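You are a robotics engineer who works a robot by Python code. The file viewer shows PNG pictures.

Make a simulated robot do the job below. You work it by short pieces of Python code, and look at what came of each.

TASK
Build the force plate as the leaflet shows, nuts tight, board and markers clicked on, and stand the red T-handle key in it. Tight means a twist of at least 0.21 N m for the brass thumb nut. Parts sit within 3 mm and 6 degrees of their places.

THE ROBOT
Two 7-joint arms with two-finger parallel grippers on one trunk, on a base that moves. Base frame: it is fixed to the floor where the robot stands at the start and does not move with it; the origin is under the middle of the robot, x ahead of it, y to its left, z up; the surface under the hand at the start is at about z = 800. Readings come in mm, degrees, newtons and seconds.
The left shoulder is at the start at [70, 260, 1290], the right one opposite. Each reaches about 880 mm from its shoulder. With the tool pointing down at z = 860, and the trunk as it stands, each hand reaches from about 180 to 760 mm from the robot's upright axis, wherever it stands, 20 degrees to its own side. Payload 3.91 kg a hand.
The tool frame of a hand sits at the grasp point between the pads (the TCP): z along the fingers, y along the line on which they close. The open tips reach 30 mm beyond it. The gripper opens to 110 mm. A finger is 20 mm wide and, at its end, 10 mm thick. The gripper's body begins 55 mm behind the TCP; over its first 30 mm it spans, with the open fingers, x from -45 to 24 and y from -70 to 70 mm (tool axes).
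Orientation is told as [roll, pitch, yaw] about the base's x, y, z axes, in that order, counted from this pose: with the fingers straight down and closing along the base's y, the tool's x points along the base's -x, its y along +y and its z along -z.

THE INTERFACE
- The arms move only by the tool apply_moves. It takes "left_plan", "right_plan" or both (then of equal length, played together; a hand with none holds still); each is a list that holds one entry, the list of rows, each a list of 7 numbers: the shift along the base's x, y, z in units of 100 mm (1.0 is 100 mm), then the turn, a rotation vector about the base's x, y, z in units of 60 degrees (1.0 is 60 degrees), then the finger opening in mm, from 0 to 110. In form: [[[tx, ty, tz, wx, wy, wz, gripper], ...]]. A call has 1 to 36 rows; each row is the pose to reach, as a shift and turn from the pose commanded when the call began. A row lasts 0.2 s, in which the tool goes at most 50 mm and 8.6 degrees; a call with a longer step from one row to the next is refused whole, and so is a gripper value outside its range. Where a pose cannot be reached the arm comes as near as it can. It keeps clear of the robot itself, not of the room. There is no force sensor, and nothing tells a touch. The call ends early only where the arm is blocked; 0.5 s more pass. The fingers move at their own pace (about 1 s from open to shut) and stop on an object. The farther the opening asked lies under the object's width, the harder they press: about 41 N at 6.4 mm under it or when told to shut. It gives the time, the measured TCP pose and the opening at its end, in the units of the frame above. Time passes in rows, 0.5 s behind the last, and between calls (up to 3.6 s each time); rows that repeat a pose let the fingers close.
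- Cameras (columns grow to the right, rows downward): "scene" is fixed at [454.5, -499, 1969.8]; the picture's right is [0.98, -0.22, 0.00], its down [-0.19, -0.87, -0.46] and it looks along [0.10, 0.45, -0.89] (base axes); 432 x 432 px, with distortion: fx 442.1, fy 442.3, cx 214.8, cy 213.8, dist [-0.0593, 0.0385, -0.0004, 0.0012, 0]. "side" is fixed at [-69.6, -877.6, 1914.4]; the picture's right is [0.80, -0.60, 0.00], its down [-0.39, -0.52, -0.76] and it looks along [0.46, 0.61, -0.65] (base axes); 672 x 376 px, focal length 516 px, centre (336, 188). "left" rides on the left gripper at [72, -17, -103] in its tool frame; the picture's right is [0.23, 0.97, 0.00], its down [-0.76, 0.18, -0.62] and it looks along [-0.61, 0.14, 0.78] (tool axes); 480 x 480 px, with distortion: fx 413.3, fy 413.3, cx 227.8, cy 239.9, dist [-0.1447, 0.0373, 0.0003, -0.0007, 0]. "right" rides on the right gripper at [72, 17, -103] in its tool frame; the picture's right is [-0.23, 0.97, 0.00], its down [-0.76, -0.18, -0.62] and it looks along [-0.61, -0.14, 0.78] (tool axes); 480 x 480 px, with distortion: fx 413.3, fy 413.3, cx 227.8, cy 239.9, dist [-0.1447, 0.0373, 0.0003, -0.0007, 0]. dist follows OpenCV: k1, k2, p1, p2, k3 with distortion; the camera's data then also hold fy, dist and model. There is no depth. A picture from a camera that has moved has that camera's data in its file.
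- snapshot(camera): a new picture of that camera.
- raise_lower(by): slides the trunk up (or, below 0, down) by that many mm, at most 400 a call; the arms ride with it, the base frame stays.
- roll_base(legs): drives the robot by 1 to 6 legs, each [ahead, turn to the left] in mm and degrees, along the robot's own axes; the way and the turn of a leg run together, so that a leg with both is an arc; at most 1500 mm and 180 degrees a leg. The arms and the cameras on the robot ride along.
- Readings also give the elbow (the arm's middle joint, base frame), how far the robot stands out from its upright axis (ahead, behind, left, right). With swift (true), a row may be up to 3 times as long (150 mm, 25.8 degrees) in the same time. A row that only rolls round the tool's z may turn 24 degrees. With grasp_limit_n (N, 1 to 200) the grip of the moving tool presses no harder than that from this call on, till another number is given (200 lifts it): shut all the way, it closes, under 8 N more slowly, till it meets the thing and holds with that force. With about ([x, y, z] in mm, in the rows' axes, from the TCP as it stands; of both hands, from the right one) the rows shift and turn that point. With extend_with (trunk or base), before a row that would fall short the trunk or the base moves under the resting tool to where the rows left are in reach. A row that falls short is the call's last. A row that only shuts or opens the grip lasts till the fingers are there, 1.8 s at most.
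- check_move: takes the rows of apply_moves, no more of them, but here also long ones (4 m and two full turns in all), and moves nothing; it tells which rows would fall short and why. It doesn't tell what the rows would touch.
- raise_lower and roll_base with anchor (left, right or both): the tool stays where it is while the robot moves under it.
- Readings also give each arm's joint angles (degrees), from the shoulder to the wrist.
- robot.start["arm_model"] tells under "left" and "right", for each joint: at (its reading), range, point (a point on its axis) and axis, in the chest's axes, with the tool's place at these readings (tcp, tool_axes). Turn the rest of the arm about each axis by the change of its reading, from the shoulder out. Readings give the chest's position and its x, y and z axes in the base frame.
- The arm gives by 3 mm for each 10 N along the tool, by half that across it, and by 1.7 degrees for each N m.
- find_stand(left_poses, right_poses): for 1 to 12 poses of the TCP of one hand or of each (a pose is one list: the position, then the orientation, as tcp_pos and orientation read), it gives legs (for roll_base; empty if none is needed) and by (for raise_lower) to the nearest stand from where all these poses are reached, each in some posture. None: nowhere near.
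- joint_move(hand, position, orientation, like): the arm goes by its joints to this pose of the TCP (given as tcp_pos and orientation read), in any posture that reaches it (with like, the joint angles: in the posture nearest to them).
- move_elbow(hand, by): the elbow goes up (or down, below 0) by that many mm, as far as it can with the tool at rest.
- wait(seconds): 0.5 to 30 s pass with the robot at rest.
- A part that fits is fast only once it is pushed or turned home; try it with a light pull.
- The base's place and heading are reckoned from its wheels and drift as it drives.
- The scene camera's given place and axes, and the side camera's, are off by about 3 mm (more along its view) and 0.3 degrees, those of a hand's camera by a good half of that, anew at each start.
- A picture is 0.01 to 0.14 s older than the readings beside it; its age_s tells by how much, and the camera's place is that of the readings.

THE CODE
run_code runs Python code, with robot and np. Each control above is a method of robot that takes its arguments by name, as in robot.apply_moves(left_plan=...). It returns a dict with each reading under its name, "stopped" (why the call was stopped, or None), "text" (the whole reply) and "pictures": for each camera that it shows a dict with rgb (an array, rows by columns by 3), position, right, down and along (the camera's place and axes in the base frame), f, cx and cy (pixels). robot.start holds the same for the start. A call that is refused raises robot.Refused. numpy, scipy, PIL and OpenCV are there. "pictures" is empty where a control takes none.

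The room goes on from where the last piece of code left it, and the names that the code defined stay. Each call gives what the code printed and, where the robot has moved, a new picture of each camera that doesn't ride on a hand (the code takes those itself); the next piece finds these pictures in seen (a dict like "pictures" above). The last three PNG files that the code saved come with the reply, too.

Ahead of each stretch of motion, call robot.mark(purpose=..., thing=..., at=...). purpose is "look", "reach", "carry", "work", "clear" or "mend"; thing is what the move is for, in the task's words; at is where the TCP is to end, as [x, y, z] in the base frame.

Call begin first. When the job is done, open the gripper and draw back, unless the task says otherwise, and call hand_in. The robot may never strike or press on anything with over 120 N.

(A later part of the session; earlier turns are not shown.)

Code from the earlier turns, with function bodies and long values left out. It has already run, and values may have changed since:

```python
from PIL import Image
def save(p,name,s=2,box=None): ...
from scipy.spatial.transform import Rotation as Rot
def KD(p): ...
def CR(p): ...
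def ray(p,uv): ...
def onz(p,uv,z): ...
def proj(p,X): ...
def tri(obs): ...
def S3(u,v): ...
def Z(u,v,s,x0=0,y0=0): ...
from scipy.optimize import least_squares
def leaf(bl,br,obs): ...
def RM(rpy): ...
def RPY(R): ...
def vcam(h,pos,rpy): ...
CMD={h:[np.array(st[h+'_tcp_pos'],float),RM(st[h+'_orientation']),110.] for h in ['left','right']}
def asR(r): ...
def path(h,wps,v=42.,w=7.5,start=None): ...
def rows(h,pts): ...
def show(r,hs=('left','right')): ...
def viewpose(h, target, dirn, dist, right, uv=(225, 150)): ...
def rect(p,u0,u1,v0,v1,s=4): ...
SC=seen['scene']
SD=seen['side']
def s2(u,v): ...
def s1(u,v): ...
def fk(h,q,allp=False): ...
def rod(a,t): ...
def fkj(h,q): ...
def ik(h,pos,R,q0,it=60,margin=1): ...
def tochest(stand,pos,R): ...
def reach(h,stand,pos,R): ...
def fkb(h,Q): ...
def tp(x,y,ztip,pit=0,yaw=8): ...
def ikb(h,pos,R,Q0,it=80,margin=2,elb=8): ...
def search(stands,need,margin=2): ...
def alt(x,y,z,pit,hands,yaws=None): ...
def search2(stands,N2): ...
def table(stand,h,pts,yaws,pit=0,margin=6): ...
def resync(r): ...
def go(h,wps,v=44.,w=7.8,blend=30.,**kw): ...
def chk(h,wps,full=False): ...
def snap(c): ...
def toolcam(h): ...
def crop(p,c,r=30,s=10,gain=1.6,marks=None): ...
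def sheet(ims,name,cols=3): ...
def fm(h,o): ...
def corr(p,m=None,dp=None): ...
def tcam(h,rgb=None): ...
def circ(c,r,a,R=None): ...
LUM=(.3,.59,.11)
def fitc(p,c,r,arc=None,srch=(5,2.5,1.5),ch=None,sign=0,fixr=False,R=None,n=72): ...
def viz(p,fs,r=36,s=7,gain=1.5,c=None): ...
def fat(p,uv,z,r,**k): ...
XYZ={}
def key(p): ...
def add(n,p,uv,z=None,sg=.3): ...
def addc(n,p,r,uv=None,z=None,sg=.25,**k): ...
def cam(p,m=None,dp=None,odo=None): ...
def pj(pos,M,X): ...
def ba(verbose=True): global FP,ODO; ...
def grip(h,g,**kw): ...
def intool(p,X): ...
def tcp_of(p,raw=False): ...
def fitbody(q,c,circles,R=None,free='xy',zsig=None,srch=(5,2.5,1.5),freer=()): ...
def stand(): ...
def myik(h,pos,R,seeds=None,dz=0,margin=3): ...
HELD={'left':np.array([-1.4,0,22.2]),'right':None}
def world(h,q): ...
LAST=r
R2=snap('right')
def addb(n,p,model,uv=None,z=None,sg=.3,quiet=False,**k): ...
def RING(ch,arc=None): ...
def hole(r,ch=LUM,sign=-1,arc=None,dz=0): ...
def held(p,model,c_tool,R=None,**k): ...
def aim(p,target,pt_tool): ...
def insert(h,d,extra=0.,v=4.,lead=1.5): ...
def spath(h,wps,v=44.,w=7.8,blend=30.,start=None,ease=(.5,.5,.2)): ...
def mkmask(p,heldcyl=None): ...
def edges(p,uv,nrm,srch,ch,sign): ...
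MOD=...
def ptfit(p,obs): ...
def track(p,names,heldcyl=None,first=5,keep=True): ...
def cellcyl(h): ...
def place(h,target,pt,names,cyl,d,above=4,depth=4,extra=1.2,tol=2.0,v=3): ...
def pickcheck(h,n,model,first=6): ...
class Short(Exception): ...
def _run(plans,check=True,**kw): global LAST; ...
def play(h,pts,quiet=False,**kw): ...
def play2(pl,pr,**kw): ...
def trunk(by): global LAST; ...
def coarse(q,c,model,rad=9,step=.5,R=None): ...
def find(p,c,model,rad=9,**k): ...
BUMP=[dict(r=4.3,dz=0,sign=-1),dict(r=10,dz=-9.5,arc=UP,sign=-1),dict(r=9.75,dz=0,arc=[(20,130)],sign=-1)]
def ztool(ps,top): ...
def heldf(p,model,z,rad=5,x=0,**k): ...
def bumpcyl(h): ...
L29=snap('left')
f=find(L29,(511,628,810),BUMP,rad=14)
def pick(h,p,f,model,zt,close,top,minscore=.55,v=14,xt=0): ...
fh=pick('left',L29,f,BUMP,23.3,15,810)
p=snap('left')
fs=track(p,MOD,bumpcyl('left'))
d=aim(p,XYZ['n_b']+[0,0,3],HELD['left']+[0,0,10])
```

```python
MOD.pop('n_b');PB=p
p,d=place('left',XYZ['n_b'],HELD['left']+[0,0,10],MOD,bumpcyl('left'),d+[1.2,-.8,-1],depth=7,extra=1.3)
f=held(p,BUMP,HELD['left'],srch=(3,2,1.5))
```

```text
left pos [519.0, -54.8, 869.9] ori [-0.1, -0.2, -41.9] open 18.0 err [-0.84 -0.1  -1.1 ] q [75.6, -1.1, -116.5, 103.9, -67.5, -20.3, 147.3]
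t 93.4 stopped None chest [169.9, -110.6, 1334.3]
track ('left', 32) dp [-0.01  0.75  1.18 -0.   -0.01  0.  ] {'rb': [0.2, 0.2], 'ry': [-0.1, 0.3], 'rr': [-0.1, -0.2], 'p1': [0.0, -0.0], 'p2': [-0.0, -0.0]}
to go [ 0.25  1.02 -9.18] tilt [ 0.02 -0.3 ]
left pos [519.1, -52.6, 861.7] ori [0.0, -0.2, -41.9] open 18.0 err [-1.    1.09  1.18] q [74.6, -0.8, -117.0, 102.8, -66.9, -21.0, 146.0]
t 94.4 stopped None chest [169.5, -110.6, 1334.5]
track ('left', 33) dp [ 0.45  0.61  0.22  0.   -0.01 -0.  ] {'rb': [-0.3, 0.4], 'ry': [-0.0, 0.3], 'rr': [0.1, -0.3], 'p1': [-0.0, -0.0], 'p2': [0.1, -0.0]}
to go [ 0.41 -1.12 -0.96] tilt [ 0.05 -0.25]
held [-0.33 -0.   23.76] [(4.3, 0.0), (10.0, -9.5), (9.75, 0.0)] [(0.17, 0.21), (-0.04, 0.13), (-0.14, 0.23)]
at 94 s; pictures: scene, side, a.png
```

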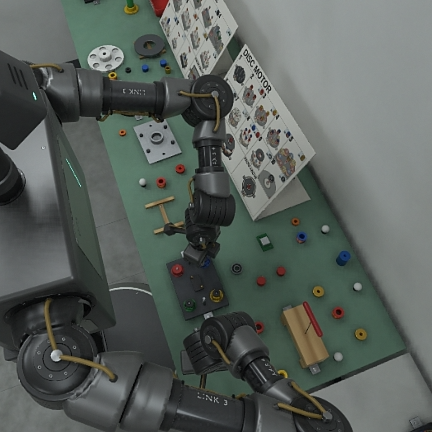

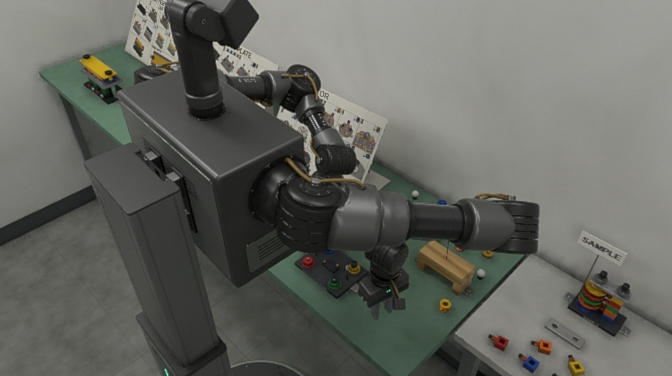

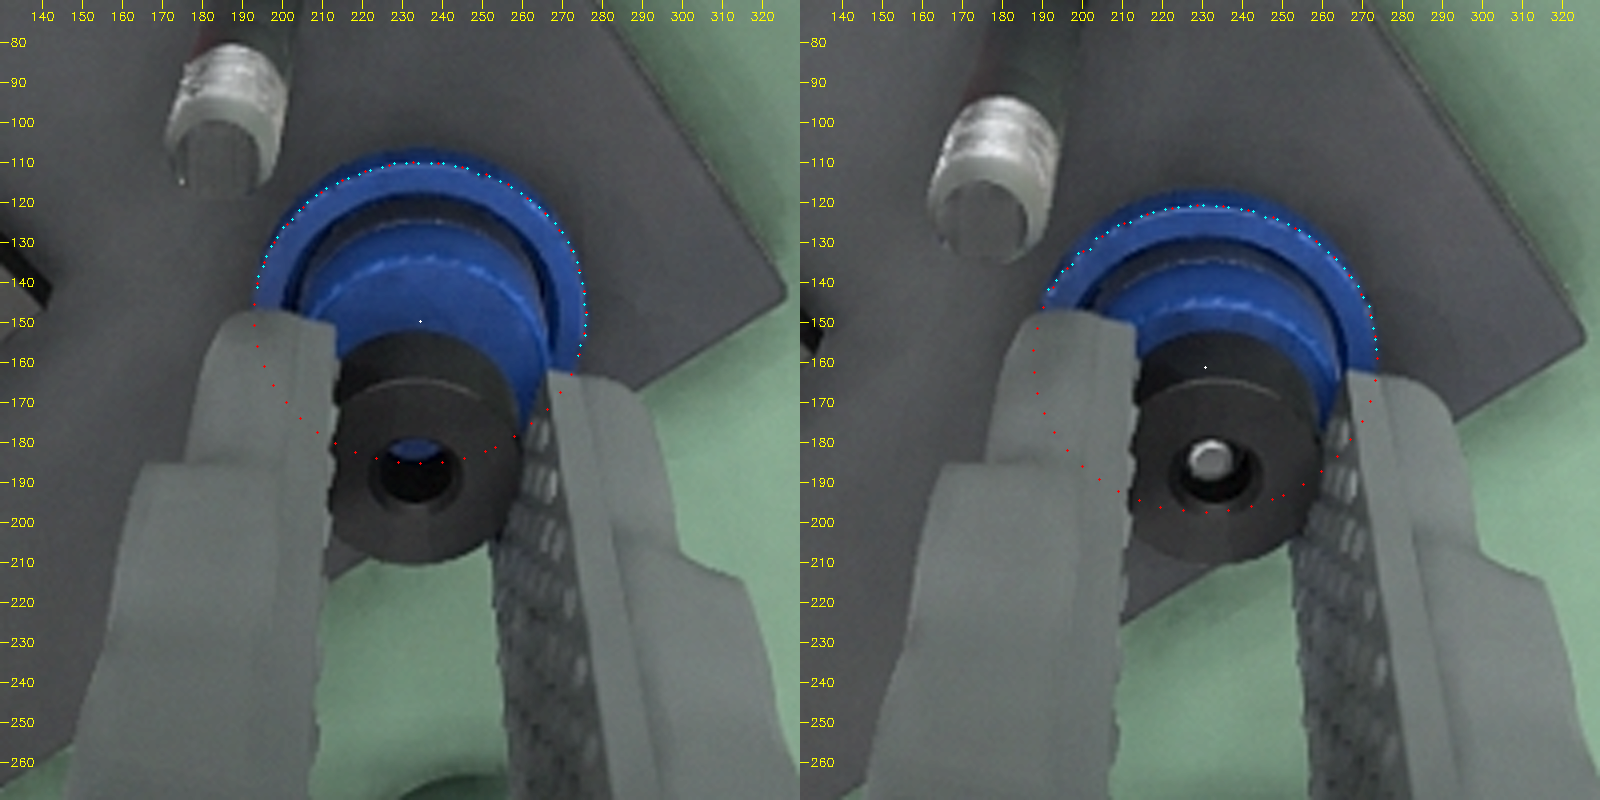

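```python
print([myik('left',*tp(406,723,z,0,yw)) for z in(803,880) for yw in(-15,10)])
robot.mark(purpose='clear',thing='black bumper',at=(CMD['left'][0]+[0,0,60]).tolist())
grip('left',28,quiet=True)
robot.mark(purpose='reach',thing='black bumper',at=[406,722,875])
go('left',[(CMD['left'][0]+[0,0,62],None,28,30),((455,600,930),(0,0,-15),36),((407,720,905),None,36),((406,722,875),None,36,25)],blend=25)
p=snap('left');f=find(p,(406,723,810),BUMP,rad=14)
Image.fromarray(viz(p,f,240,2,1.5,c=(240,240))).save('a.png')
```

```text
[(array([  59.,   64., -141.,   33.,  -15.,   43.,   79.]), 0.0), (array([  59.,   64., -140.,   33.,  -15.,   43.,  104.]), 0.0), (array([  84.,   73., -144.,   47.,  -38.,   35.,   62.]), 0.0), (array([  84.,   73., -144.,   47.,  -38.,   35.,   87.]), 0.0)]
left pos [404.0, 724.1, 875.2] ori [0.0, -0.2, -15.2] open 35.8 err [-2.   2.1  0.2] q [63.5, 70.0, -121.8, 36.6, -41.1, 35.2, 55.4]
t 100.3 stopped None chest [169.9, -109.1, 1335.3]
found [405.2  724.23 810.  ] score 0.83 [(4.3, 0.0), (10.0, -9.5), (9.75, 0.0)] [(0.01, 0.16), (-0.11, 0.11), (0.03, 0.13)] tool [-1.21  2.63 64.78]
at 100 s; pictures: scene, side, a.png
```

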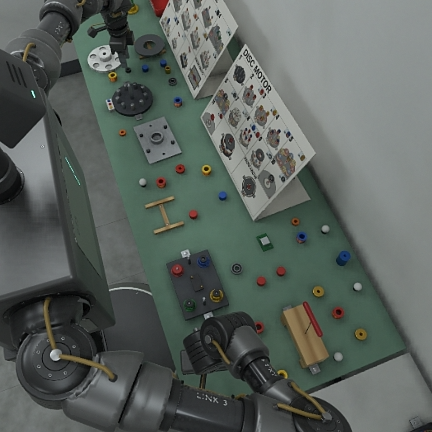

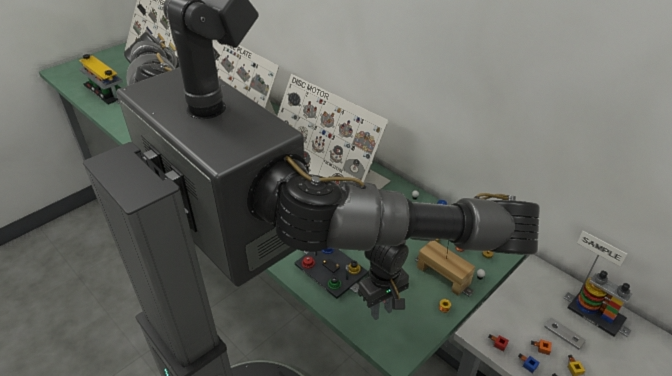

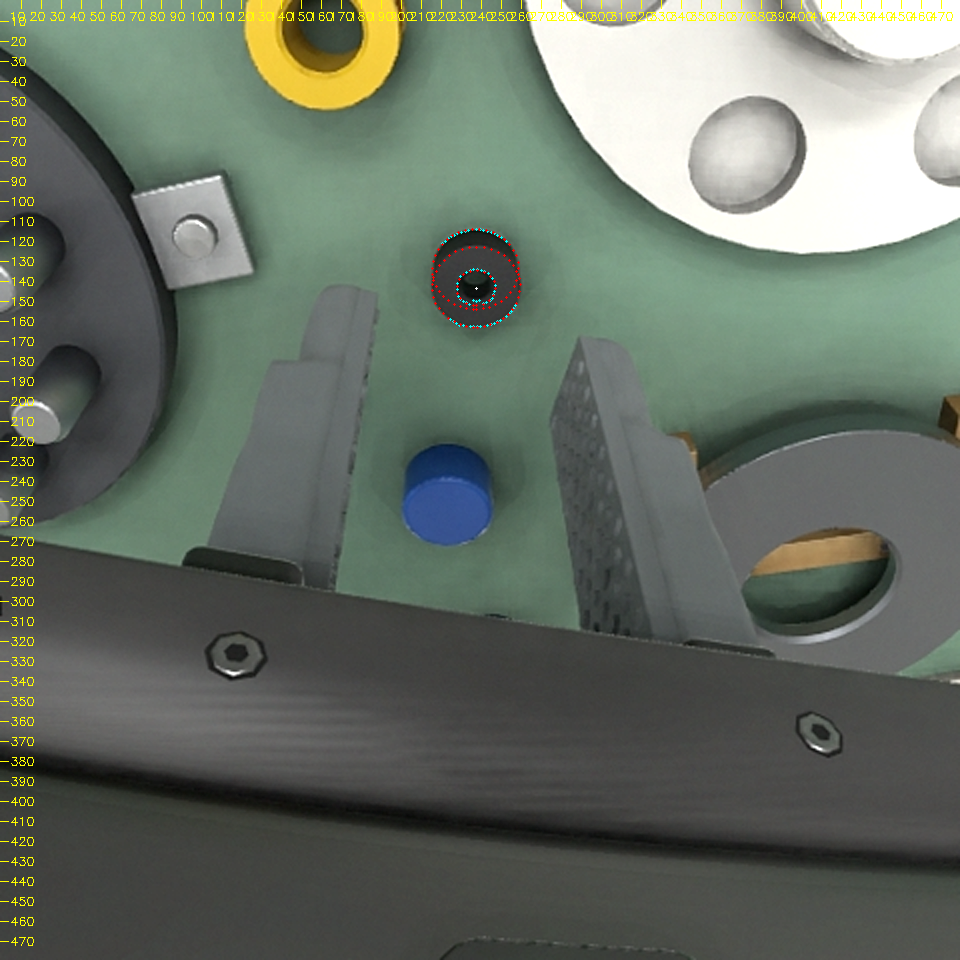

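```python
fh=pick('left',p,f,BUMP,23.3,15,810)
assert 16<LAST['left_opening']<20
sheet([crop(R2,(347,36),36,11,1.4),crop(PB,(380,305),36,11,1.8)],'a.png',2)
print([myik('right',*tp(705,-30,z,0,98)) for z in(803,850,890)],[myik('right',*tp(489,-112,z,0,98)) for z in(820,880)])
```

```text
to go [  2.01   2.12 -41.47] tilt [-0.07 -0.23]
left pos [406.5, 725.5, 834.3] ori [0.1, -0.2, -15.1] open 35.8 err [-1.51  1.38  0.77] q [51.3, 61.7, -121.9, 22.0, -31.4, 44.9, 62.1]
t 101.6 stopped None chest [169.7, -110.4, 1336.1]
found [405.2 725.2 810. ] score 0.78 [(4.3, 0.0), (10.0, -9.5), (9.75, 0.0)] [(0.14, 0.18), (-0.0, 0.06), (0.04, 0.11)] tool [ 0.47 -0.3  24.18]
left pos [406.6, 725.2, 834.7] ori [0.1, -0.1, -15.1] open 18.6 err [-1.41  1.08  1.17] q [51.4, 61.8, -121.8, 22.2, -31.6, 44.7, 61.9]
t 102.5 stopped None chest [169.6, -110.5, 1336.1]
held [ 0.77  0.07 24.47] [(4.3, 0.0), (10.0, -9.5), (9.75, 0.0)] [(0.14, 0.16), (-0.12, 0.13), (-0.07, 0.23)]
score 0.69
[(array([  71.,  -17., -120.,   39.,  -61.,    7.,   60.]), 0.0), (array([  78.,  -14., -116.,   51.,  -64.,    5.,   65.]), 0.0), (array([  82.,  -12., -114.,   58.,  -67.,    5.,   69.]), 0.0)] [(array([  71.,   -1., -118.,  106.,  -69.,  -26.,  104.]), 0.0), (array([  79.,   -2., -116.,  115.,  -71.,  -20.,  114.]), 0.0)]
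at 103 s; pictures: scene, side, held.png, a.png
```

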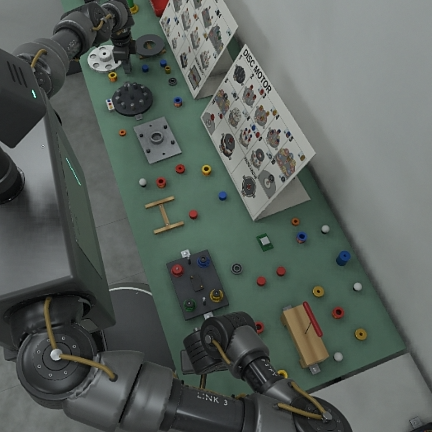

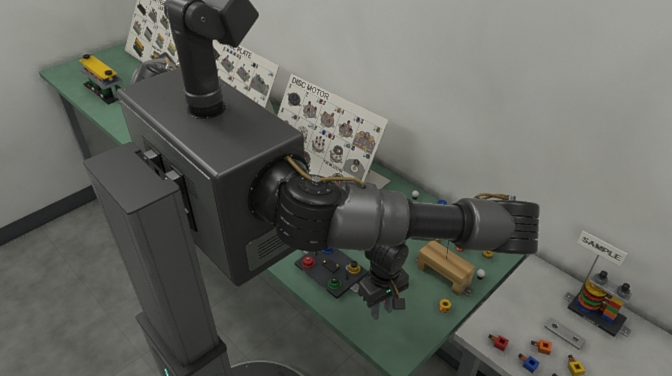

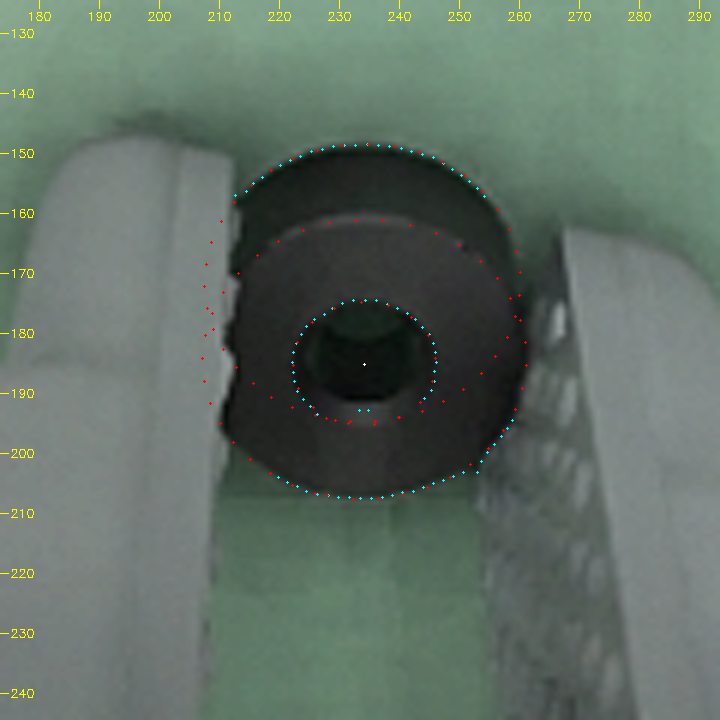

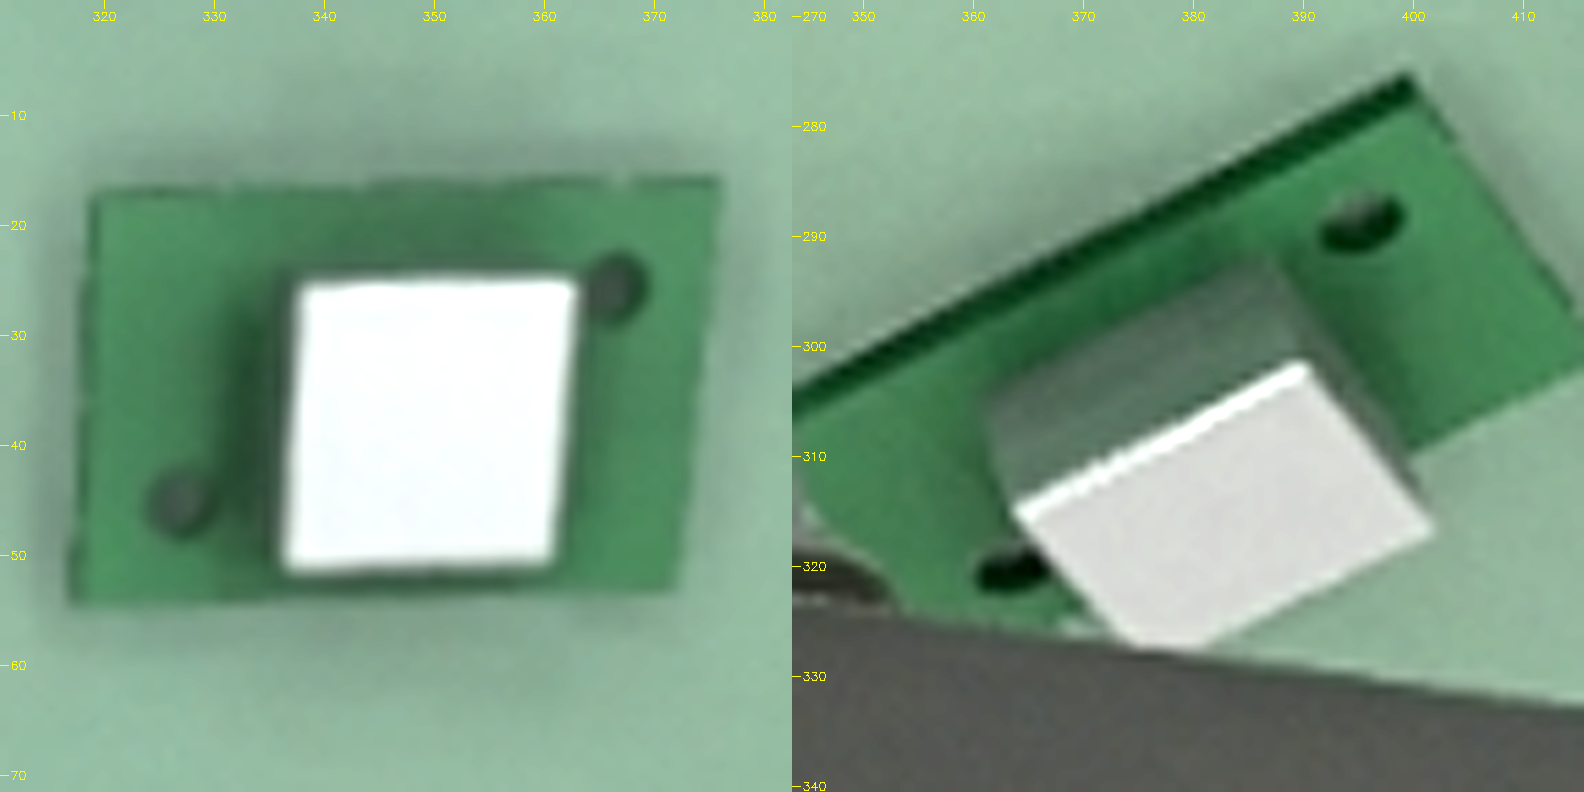

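```python
print(tri([(cam(R2),(366.3,25.7)),(cam(PB),(395.3,289))]),tri([(cam(R2),(363,24.8)),(cam(PB),(390.3,301.4))]),tri([(cam(R2),(338,25.3)),(cam(PB),(363.7,314.9))]))
C=onz(cam(R2),[(318.5,16.6),(376.1,15.5),(372,53.3),(316.7,54.8)],802.5);Hh=onz(cam(R2),[(366.3,25.7),(327,45.2)],802.5);Mo=onz(cam(R2),[(338,25.3),(363,24.8),(360.9,50.9),(336.2,51.8)],812)
print(C,Hh,Mo,C.mean(0),Mo.mean(0),np.linalg.norm(C-np.roll(C,1,0),axis=1),np.linalg.norm(Mo-np.roll(Mo,1,0),axis=1))
v=C[1]-C[0]+C[2]-C[3];byaw=np.degrees(np.arctan2(v[1],v[0]));print('board long axis',byaw)
v=XYZ['sL']-XYZ['sR'];print('base axis',np.degrees(np.arctan2(v[1],v[0])),np.linalg.norm(v));v=XYZ['rb']+XYZ['rr']-XYZ['ry']-XYZ['rg'];AXB=np.degrees(np.arctan2(v[1],v[0]));print(AXB)
bc=C.mean(0)
robot.mark(purpose='carry',thing='black bumper',at=[443.7,-65,905])
pl=spath('left',[((410,718,925),None,None),((455,600,935),None,None),((447,-58,922),(0,0,-82),None),((445,-65,905),None,None,20)],blend=25)
pr=spath('right',[((560,-240,930),None,None),((bc[0],bc[1]-8,915),(0,0,byaw),36),((bc[0],bc[1]-4,880),None,36,22)])
play2(pl,pr)
PRD=p=snap('left');fs=track(p,MOD,bumpcyl('left'));R18=snap('right')
ba(['rr','n_r','sL'])
HELD['left']=held(fh['p'],BUMP,HELD['left'],srch=(2,1.5))['tool']
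d=aim(p,XYZ['n_r']+[0,0,3],HELD['left']+[0,0,10])
sheet([viz(p,fs,240,2,1.5,c=(240,240)),crop(R18,(240,240),240,2,1.2)],'a.png',2)
```

```text
(array([693.71, -14.66, 802.74]), [array([-0.1, -0.1]), array([0.1, 0. ])]) (array([692.06, -21.21, 813.21]), [array([-0.1, -0.1]), array([0.1, 0. ])]) (array([695.87, -42.4 , 813.44]), [array([0.1, 0. ]), array([-0.1, -0. ])])
[[692.9  -58.11 802.5 ]
 [684.06  -8.26 802.5 ]
 [716.21  -2.46 802.5 ]
 [725.2  -52.42 802.5 ]] [[693.77 -14.48 802.5 ]
 [715.55 -45.12 802.5 ]] [[696.06 -42.07 812.  ]
 [692.25 -20.72 812.  ]
 [713.95 -16.46 812.  ]
 [718.09 -38.13 812.  ]] [704.59 -30.31 802.5 ] [705.09 -29.34 812.  ] [32.8  50.63 32.67 50.76] [22.38 21.68 22.11 22.05]
board long axis 100.12662056646072
base axis 97.76174338663834 123.81656694852809
97.84107005242045
left pos [444.6, -65.1, 903.1] ori [-0.3, -0.1, -81.7] open 18.6 err [-0.4 -0.1 -1.9] q [77.8, -7.6, -118.3, 118.3, -71.4, -22.9, 128.2]
right pos [703.6, -32.1, 880.5] ori [-0.1, 0.3, 100.2] open 35.7 err [-0.99  2.21  0.5 ] q [79.5, -13.4, -120.6, 54.3, -61.1, 7.1, 67.4]
t 107.6 stopped None chest [170.0, -109.2, 1337.3]
track ('left', 37) dp [ 0.87  1.19  0.1   0.02 -0.01  0.03] {'rb': [0.1, -0.2], 'rr': [0.2, -0.1], 'n_r': [-0.2, 0.2]}
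L [-2.71 -1.47 -2.78  0.16  0.02  0.15] +- [0.31 0.4  0.43 0.1  0.09 0.07]
R [ 0.55  1.45  0.06  0.02 -0.1  -0.03] +- [0.26 0.36 0.45 0.08 0.08 0.06]
odo [-1.03  0.82 -0.04] finger [ 9.62 30.67  0.9 ] rms px 0.1275126975580944 finger rms 0.5292229043375719 dp rms [0.61 0.56 0.37 0.01 0.02 0.01]
  rr       [443.73 -65.15 816.41] +- [0.21 0.2  0.47] 11
  sL       [480.   -50.11 865.08] +- [0.29 0.27 0.71] 3
  n_r      [443.75 -65.15 834.37] +- [0.28 0.28 0.48] 1
held [ 0.8   0.08 24.47] [(4.3, 0.0), (10.0, -9.5), (9.75, 0.0)] [(0.15, 0.16), (-0.11, 0.12), (-0.05, 0.21)]
to go [ -0.42   0.3  -32.87] tilt [-0.18 -0.02]
at 108 s; pictures: scene, side, a.png
```

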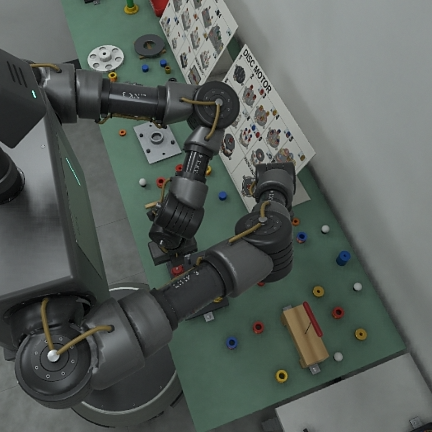

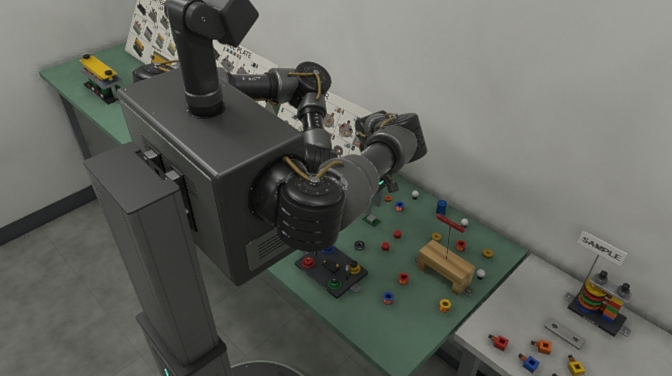

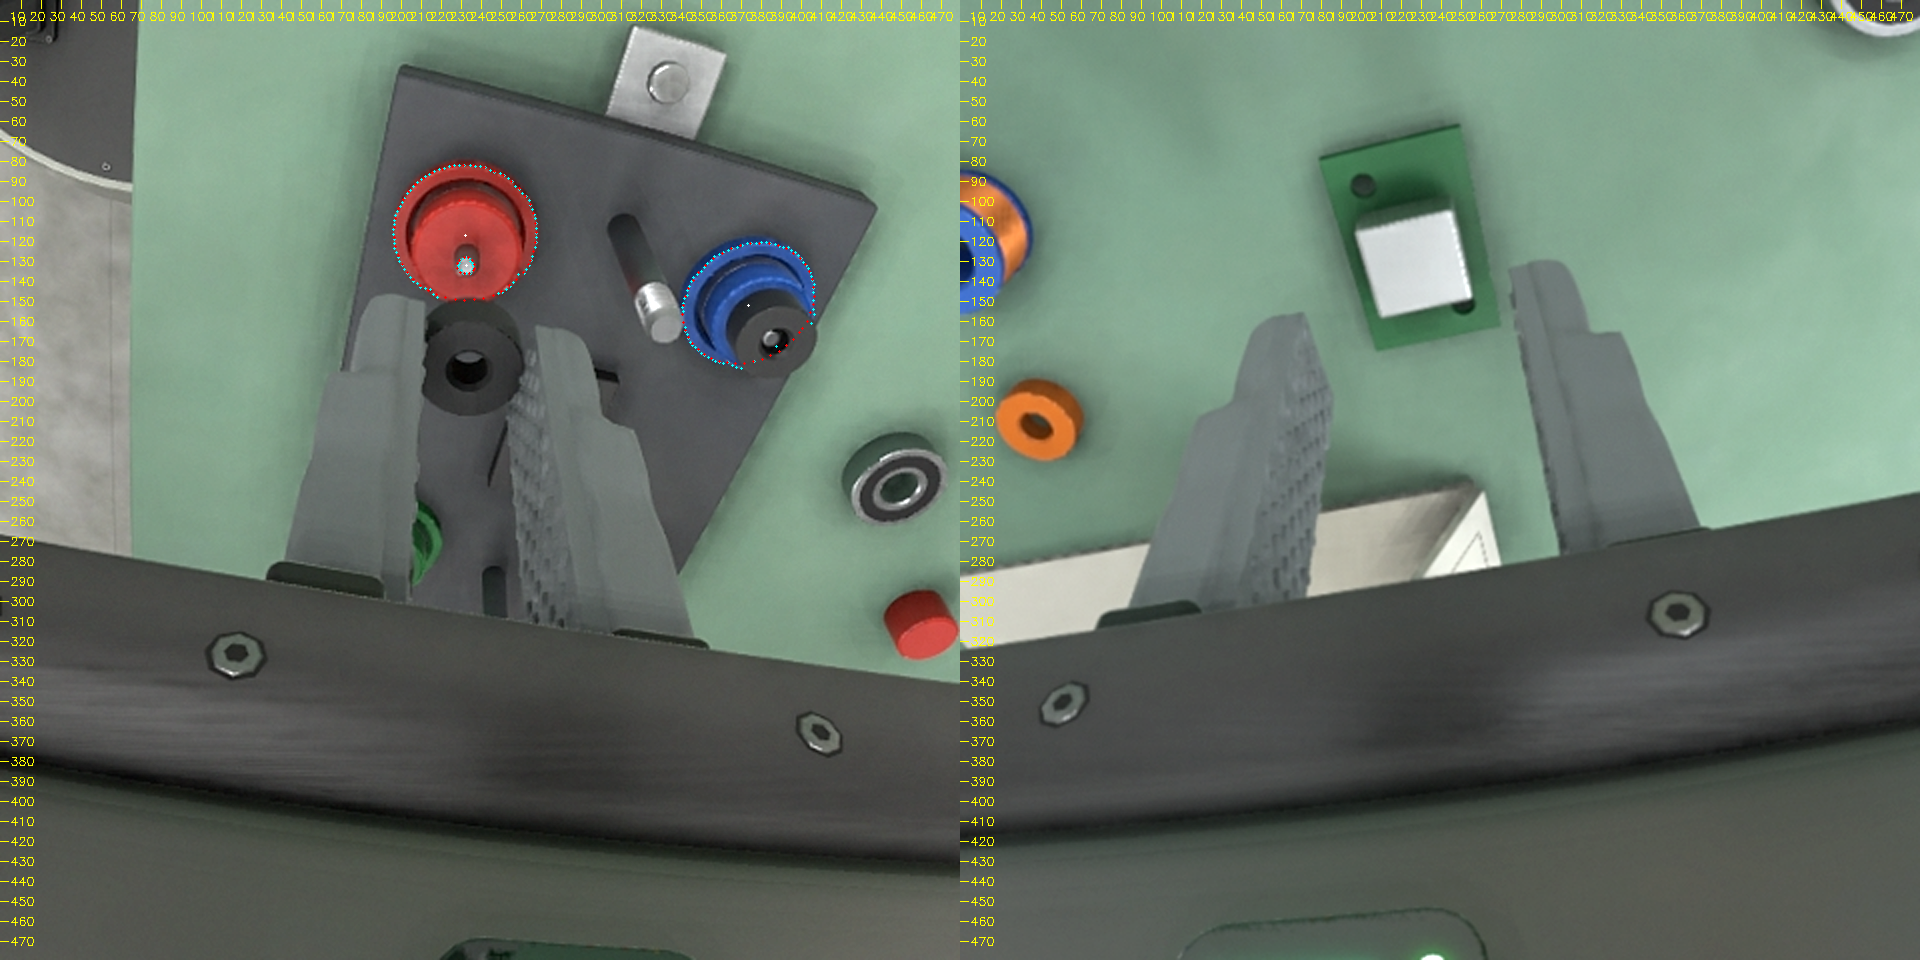

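```python
MOD.pop('n_r')
p,d=place('left',XYZ['n_r'],HELD['left']+[0,0,10],MOD,bumpcyl('left'),d+[.6,0,-1],depth=7.3,extra=1.5)
f=held(p,BUMP,HELD['left'],srch=(3,2,1.5))
Image.fromarray(crop(R18,(226,118),66,9,1.2)).save('b.png')
```

```text
left pos [445.1, -64.4, 870.2] ori [-0.4, 0.0, -81.6] open 18.6 err [-0.08  0.3  -0.93] q [73.5, -6.7, -121.0, 113.4, -69.1, -26.1, 122.9]
t 108.9 stopped None chest [170.0, -108.7, 1337.3]
track ('left', 38) dp [ 0.62  0.49 -0.28  0.01 -0.    0.01] {'rb': [-0.0, -0.0], 'rr': [0.2, 0.0]}
to go [ 0.67 -1.65 -8.5 ] tilt [-0.22 -0.14]
left pos [445.5, -65.7, 861.3] ori [-0.1, 0.0, -81.6] open 18.4 err [-0.35  0.65  0.17] q [73.4, -7.6, -122.3, 112.1, -67.8, -26.2, 122.4]
t 110.2 stopped None chest [170.9, -109.7, 1336.8]
track ('left', 39) dp [ 1.55 -0.07  0.61 -0.   -0.02  0.  ] {'rb': [0.0, 0.1], 'rr': [0.1, -0.1]}
to go [-0.54  0.57 -1.09] tilt [0.04 0.  ]
held [ 0.84  0.07 24.47] [(4.3, 0.0), (10.0, -9.5), (9.75, 0.0)] [(0.13, 0.15), (0.07, 0.13), (0.01, 0.13)]
at 110 s; pictures: scene, side, a.png, b.png
```

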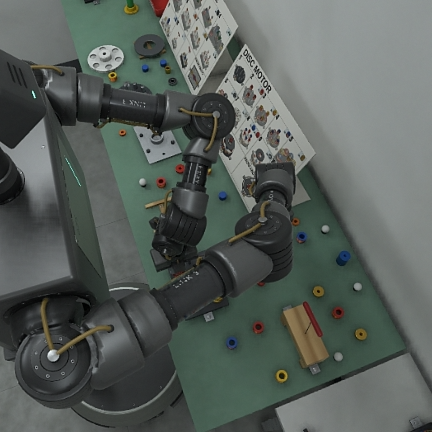

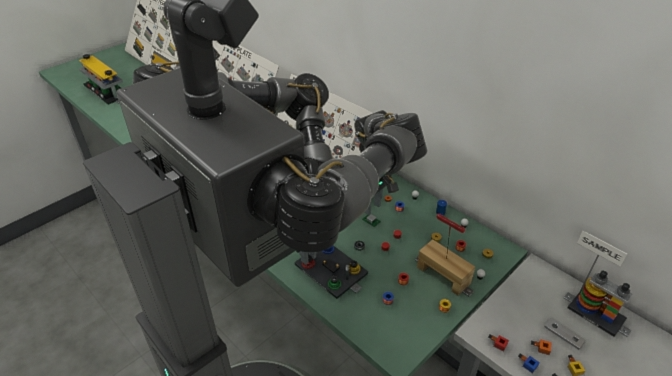

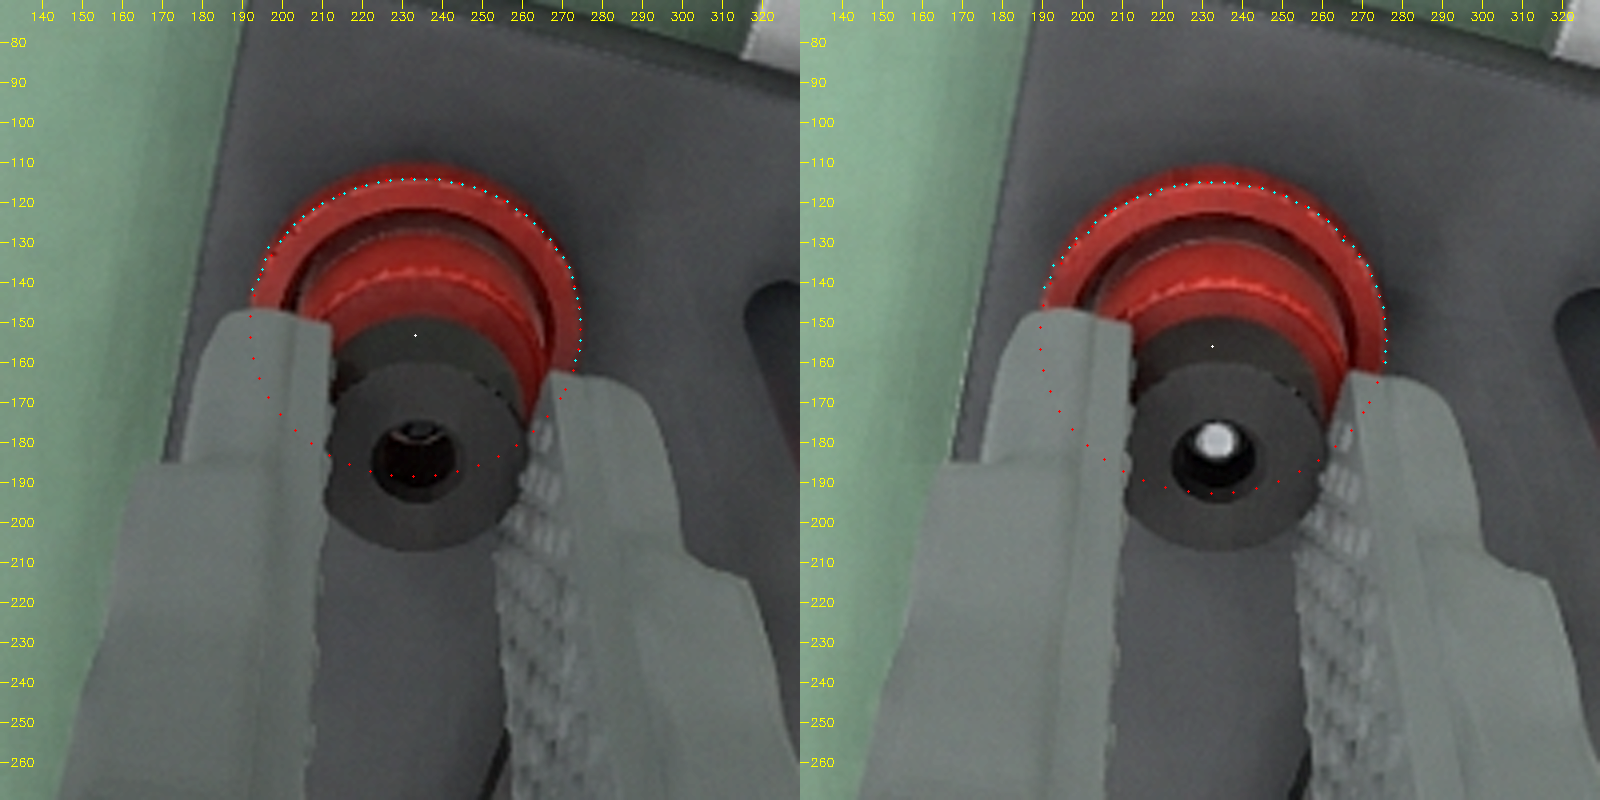

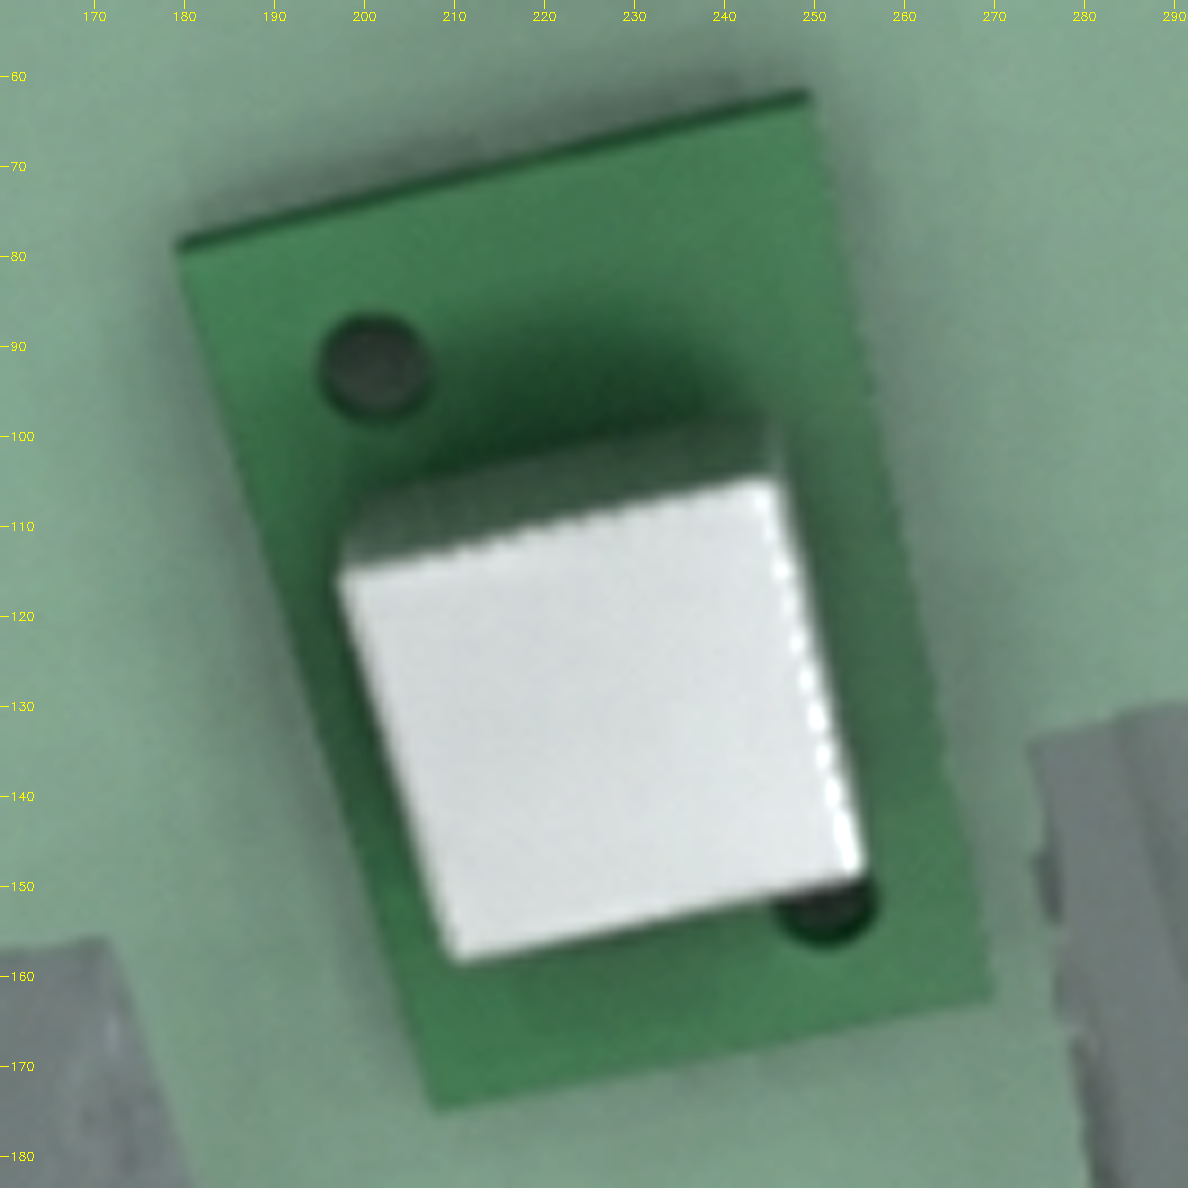

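```python
def seg(a,b,ch=LUM,sign=0,step=1.5,m=1.2,smax=9):
    a=np.array(a,float);b=np.array(b,float);L=np.linalg.norm(b-a);t=np.linspace(m,L-m,max(3,int(L/step)))/L
    return dict(P=a+(b-a)*t[:,None],T=np.tile((b-a)/L,(len(t),1)),ch=ch,sign=sign,smax=smax)
def cseg(c,r,a0=0,a1=360,ch=LUM,sign=0,n=None,smax=9):
    a=np.radians(np.linspace(a0,a1,n or max(10,int(r*(a1-a0)/45)),endpoint=False))
    return dict(P=circ(c,r,a),T=np.c_[-np.sin(a),np.cos(a),0*a],ch=ch,sign=sign,smax=smax)
def rectm(hx,hy,z,sides='0123',**k):
    V=[(hx,-hy,z),(hx,hy,z),(-hx,hy,z),(-hx,-hy,z)];return [seg(V[int(i)],V[(int(i)+1)%4],**k) for i in sides]
def fitpose(q,c,R,model,sig=(5,5,1e-3,1e-3,1e-3,5),srch=(4,2.5,1.5),verbose=True):
    """model runs counter-clockwise seen from above; sign +1: inside brighter. sig: prior for shift (mm) and turn (deg) in the body's axes"""
    c0=np.array(c,float);R0_=np.array(R);x=np.zeros(6);sig=np.array(sig,float)
    def pose(x): return c0+R0_@x[:3],R0_@Rot.from_rotvec(np.radians(x[3:])).as_matrix()
    for s in srch:
        c,R=pose(x);D=[]
        for k in model:
            uv=proj(q,c+k['P']@R.T);tg=proj(q,c+(k['P']+k['T']*.2)@R.T)-uv;tg/=np.linalg.norm(tg,axis=1)[:,None];nr=np.c_[-tg[:,1],tg[:,0]]
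            E,b,ok=edges(q,uv,nr,min(s,k['smax']),k['ch'],k['sign'])
            if ok.sum()>1: D.append((k['P'][ok],E[ok],nr[ok],np.sqrt(np.minimum(b[ok]/np.median(b[ok]),1))))
        PP,EE,NN,WW=[np.concatenate([d[i] for d in D]) for i in range(4)]
        def f(u):
            c,R=pose(u*sig);return np.r_[WW*np.sum((proj(q,c+PP@R.T)-EE)*NN,1)*.5,u]
        so=least_squares(f,x/sig,loss='soft_l1' if s>3 else 'cauchy',f_scale=.6 if s>3 else .35);x=so.x*sig
    c,R=pose(x);res=[round(float(np.median(np.sum((E-proj(q,c+P_@R.T))*n,1))),2) for P_,E,n,w in D]
    yaw=np.degrees(np.arctan2(R[1,0],R[0,0]))
    if verbose: print('pose',c,'yaw %.2f'%yaw,'x',x,'res',res)
    return dict(c=c,R=R,yaw=yaw,uv=proj(q,c),E=EE,curve=np.repeat(np.vstack([proj(q,c+k['P']@R.T) for k in model]),2,0),res=res,x=x)
def RZ(a): return rod([0,0,1],np.radians(a))
# board frame: origin at the middle of the board's upper face, x along its length (away from the right camera)
BOARD=rectm(11,11,10,sign=1)+rectm(25,16,0,'013',ch=(1,0,.5),sign=-1)+[cseg((-17,-8,0),2.9,sign=-1,ch=(0,1,0))]
fb=fitpose(cam(R18),(704.6,-30.3,803),RZ(100.1),BOARD,sig=(5,5,1,1e-3,1e-3,5),srch=(6,3,1.5));fb['p']=R18
Image.fromarray(viz(R18,fb,66,8,1.2,c=(226,118))).save('b.png')
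print(onz(cam(R18),[(197,115),(245.7,104.2),(255.6,148.7),(209.7,158.8)],813),onz(cam(R18),[(179,79.7),(250.2,63.3),(269.8,162.2),(207.8,175.2)],803))
for nm,uv in dict(pr=(505,608),h1=(458,530),h2=(551,727),k1=(340,543),k2=(553,467),k3=(679,715),k4=(456,799)).items(): print(nm,onz(SC,Z(*uv,7,85,50),822 if nm=='pr' else 806))
```

```text
pose [705.17 -30.69 802.79] yaw 100.16 x [-0.49 -0.49 -0.21  0.    0.    0.06] res [-0.1, -0.32, -0.57, -0.16, -0.18, 0.16, 0.16, 0.05]
[[717.78 -39.57 813.  ]
 [696.4  -43.33 813.  ]
 [692.53 -22.   813.  ]
 [713.95 -17.91 813.  ]] [[725.21 -52.62 803.  ]
 [693.67 -58.05 803.  ]
 [685.22  -9.46 803.  ]
 [716.48  -3.65 803.  ]]
pr [462.79 394.25 822.  ]
h1 [448.34 457.09 806.  ]
h2 [472.81 335.35 806.  ]
k1 [392.54 461.94 806.  ]
k2 [498.61 484.67 806.  ]
k3 [531.09 328.99 806.  ]
k4 [424.47 305.99 806.  ]
at 110 s; pictures: b.png
```

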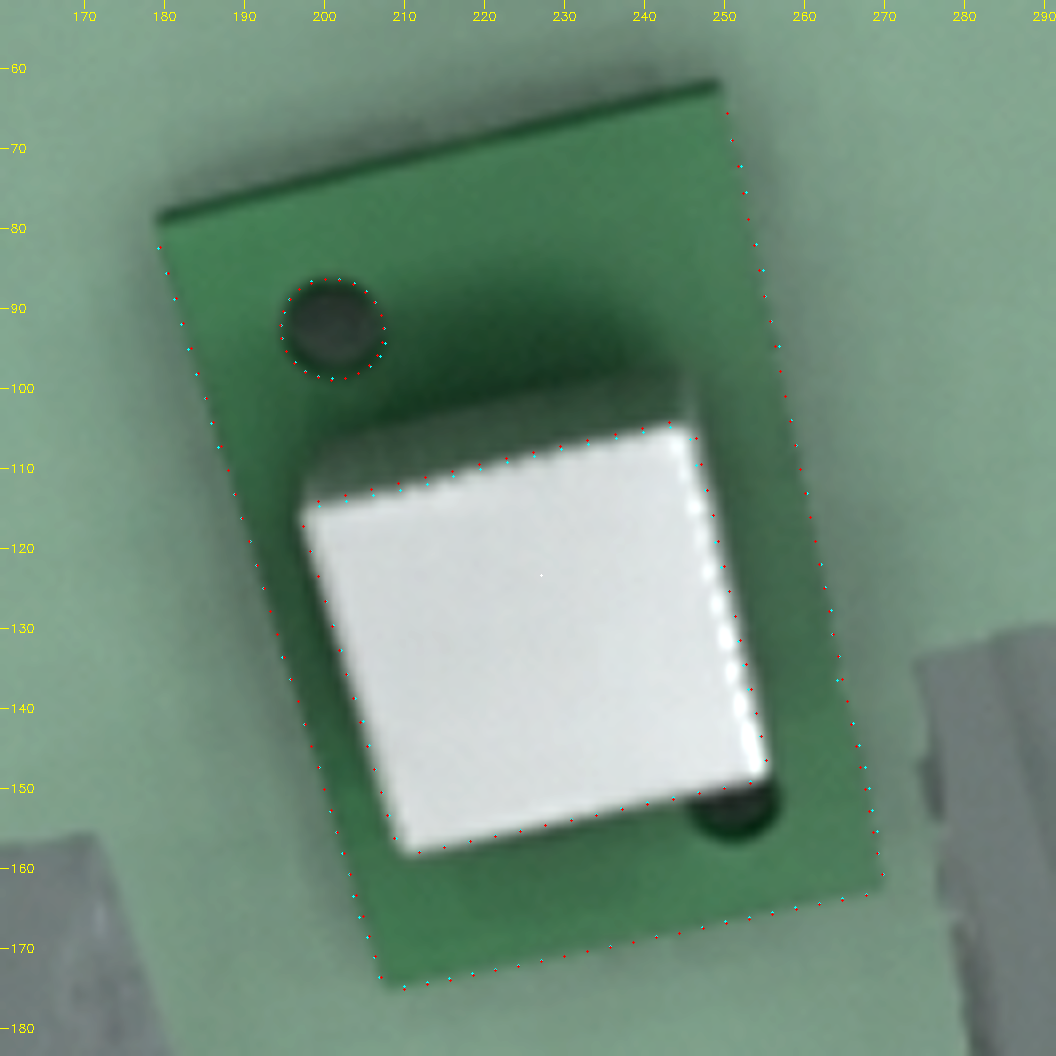

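```python
print([myik('left',*tp(*a)) for a in[(462,395,870,0,-168.6),(462,395,810,0,-168.6),(488.5,-111.5,900,0,-172.2),(488.5,-111.5,848,0,-172.2)]])
robot.mark(purpose='clear',thing='black bumper',at=(CMD['left'][0]+[0,0,60]).tolist())
grip('left',28,quiet=True)
d=aim(R18,fb['c'],[0,0,31.6])
robot.mark(purpose='reach',thing='board and top plate',at=(CMD['right'][0]+d).tolist())
pl=spath('left',[(CMD['left'][0]+[0,0,55],None,28,30),((462,390,918),(0,0,-168.6),56),((462,395,895),None,56,22)],blend=18)
pr=spath('right',[(CMD['right'][0]+d,None,None,12)])
play2(pl,pr)
LP=snap('left');R19=snap('right')
fb=fitpose(cam(R19),fb['c'],fb['R'],BOARD[:4]+BOARD[-1:],sig=(5,5,1,1e-3,1e-3,5),srch=(6,3,1.5));print(intool(R19,fb['c']))
sheet([crop(LP,(240,240),240,2,1.3),viz(R19,fb,120,4,1.2,c=(228,160))],'a.png',2)
```

```text
[(array([  90.,   71., -132.,  114.,  -50.,  -16.,  -46.]), 0.0), (array([  81.,   65., -135.,  106.,  -38.,  -17.,  -49.]), 0.0), (array([  84.,  -12., -116.,  109.,  -68.,  -13.,   33.]), 0.0), (array([  78.,  -13., -121.,  102.,  -64.,  -17.,   27.]), 0.0)]
to go [  0.74   2.5  -47.45] tilt [-0.42  0.22]
left pos [461.3, 394.3, 894.5] ori [0.1, -0.1, -168.3] open 55.4 err [-0.7 -0.7 -0.5] q [83.8, 72.4, -124.2, 114.1, -53.1, -16.9, -46.9]
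right pos [704.9, -29.6, 833.1] ori [-0.1, 0.3, 100.2] open 35.7 err [-0.43  2.21  0.55] q [73.7, -16.8, -124.6, 43.4, -58.0, 9.1, 62.8]
t 114.9 stopped None chest [170.6, -109.0, 1333.5]
pose [703.28 -29.93 802.34] yaw 99.97 x [ 1.08  1.73 -0.45  0.    0.   -0.18] res [0.03, -0.31, -0.52, -0.5, 0.02]
[-0.8   0.38 32.16]
at 115 s; pictures: scene, side, a.png
```

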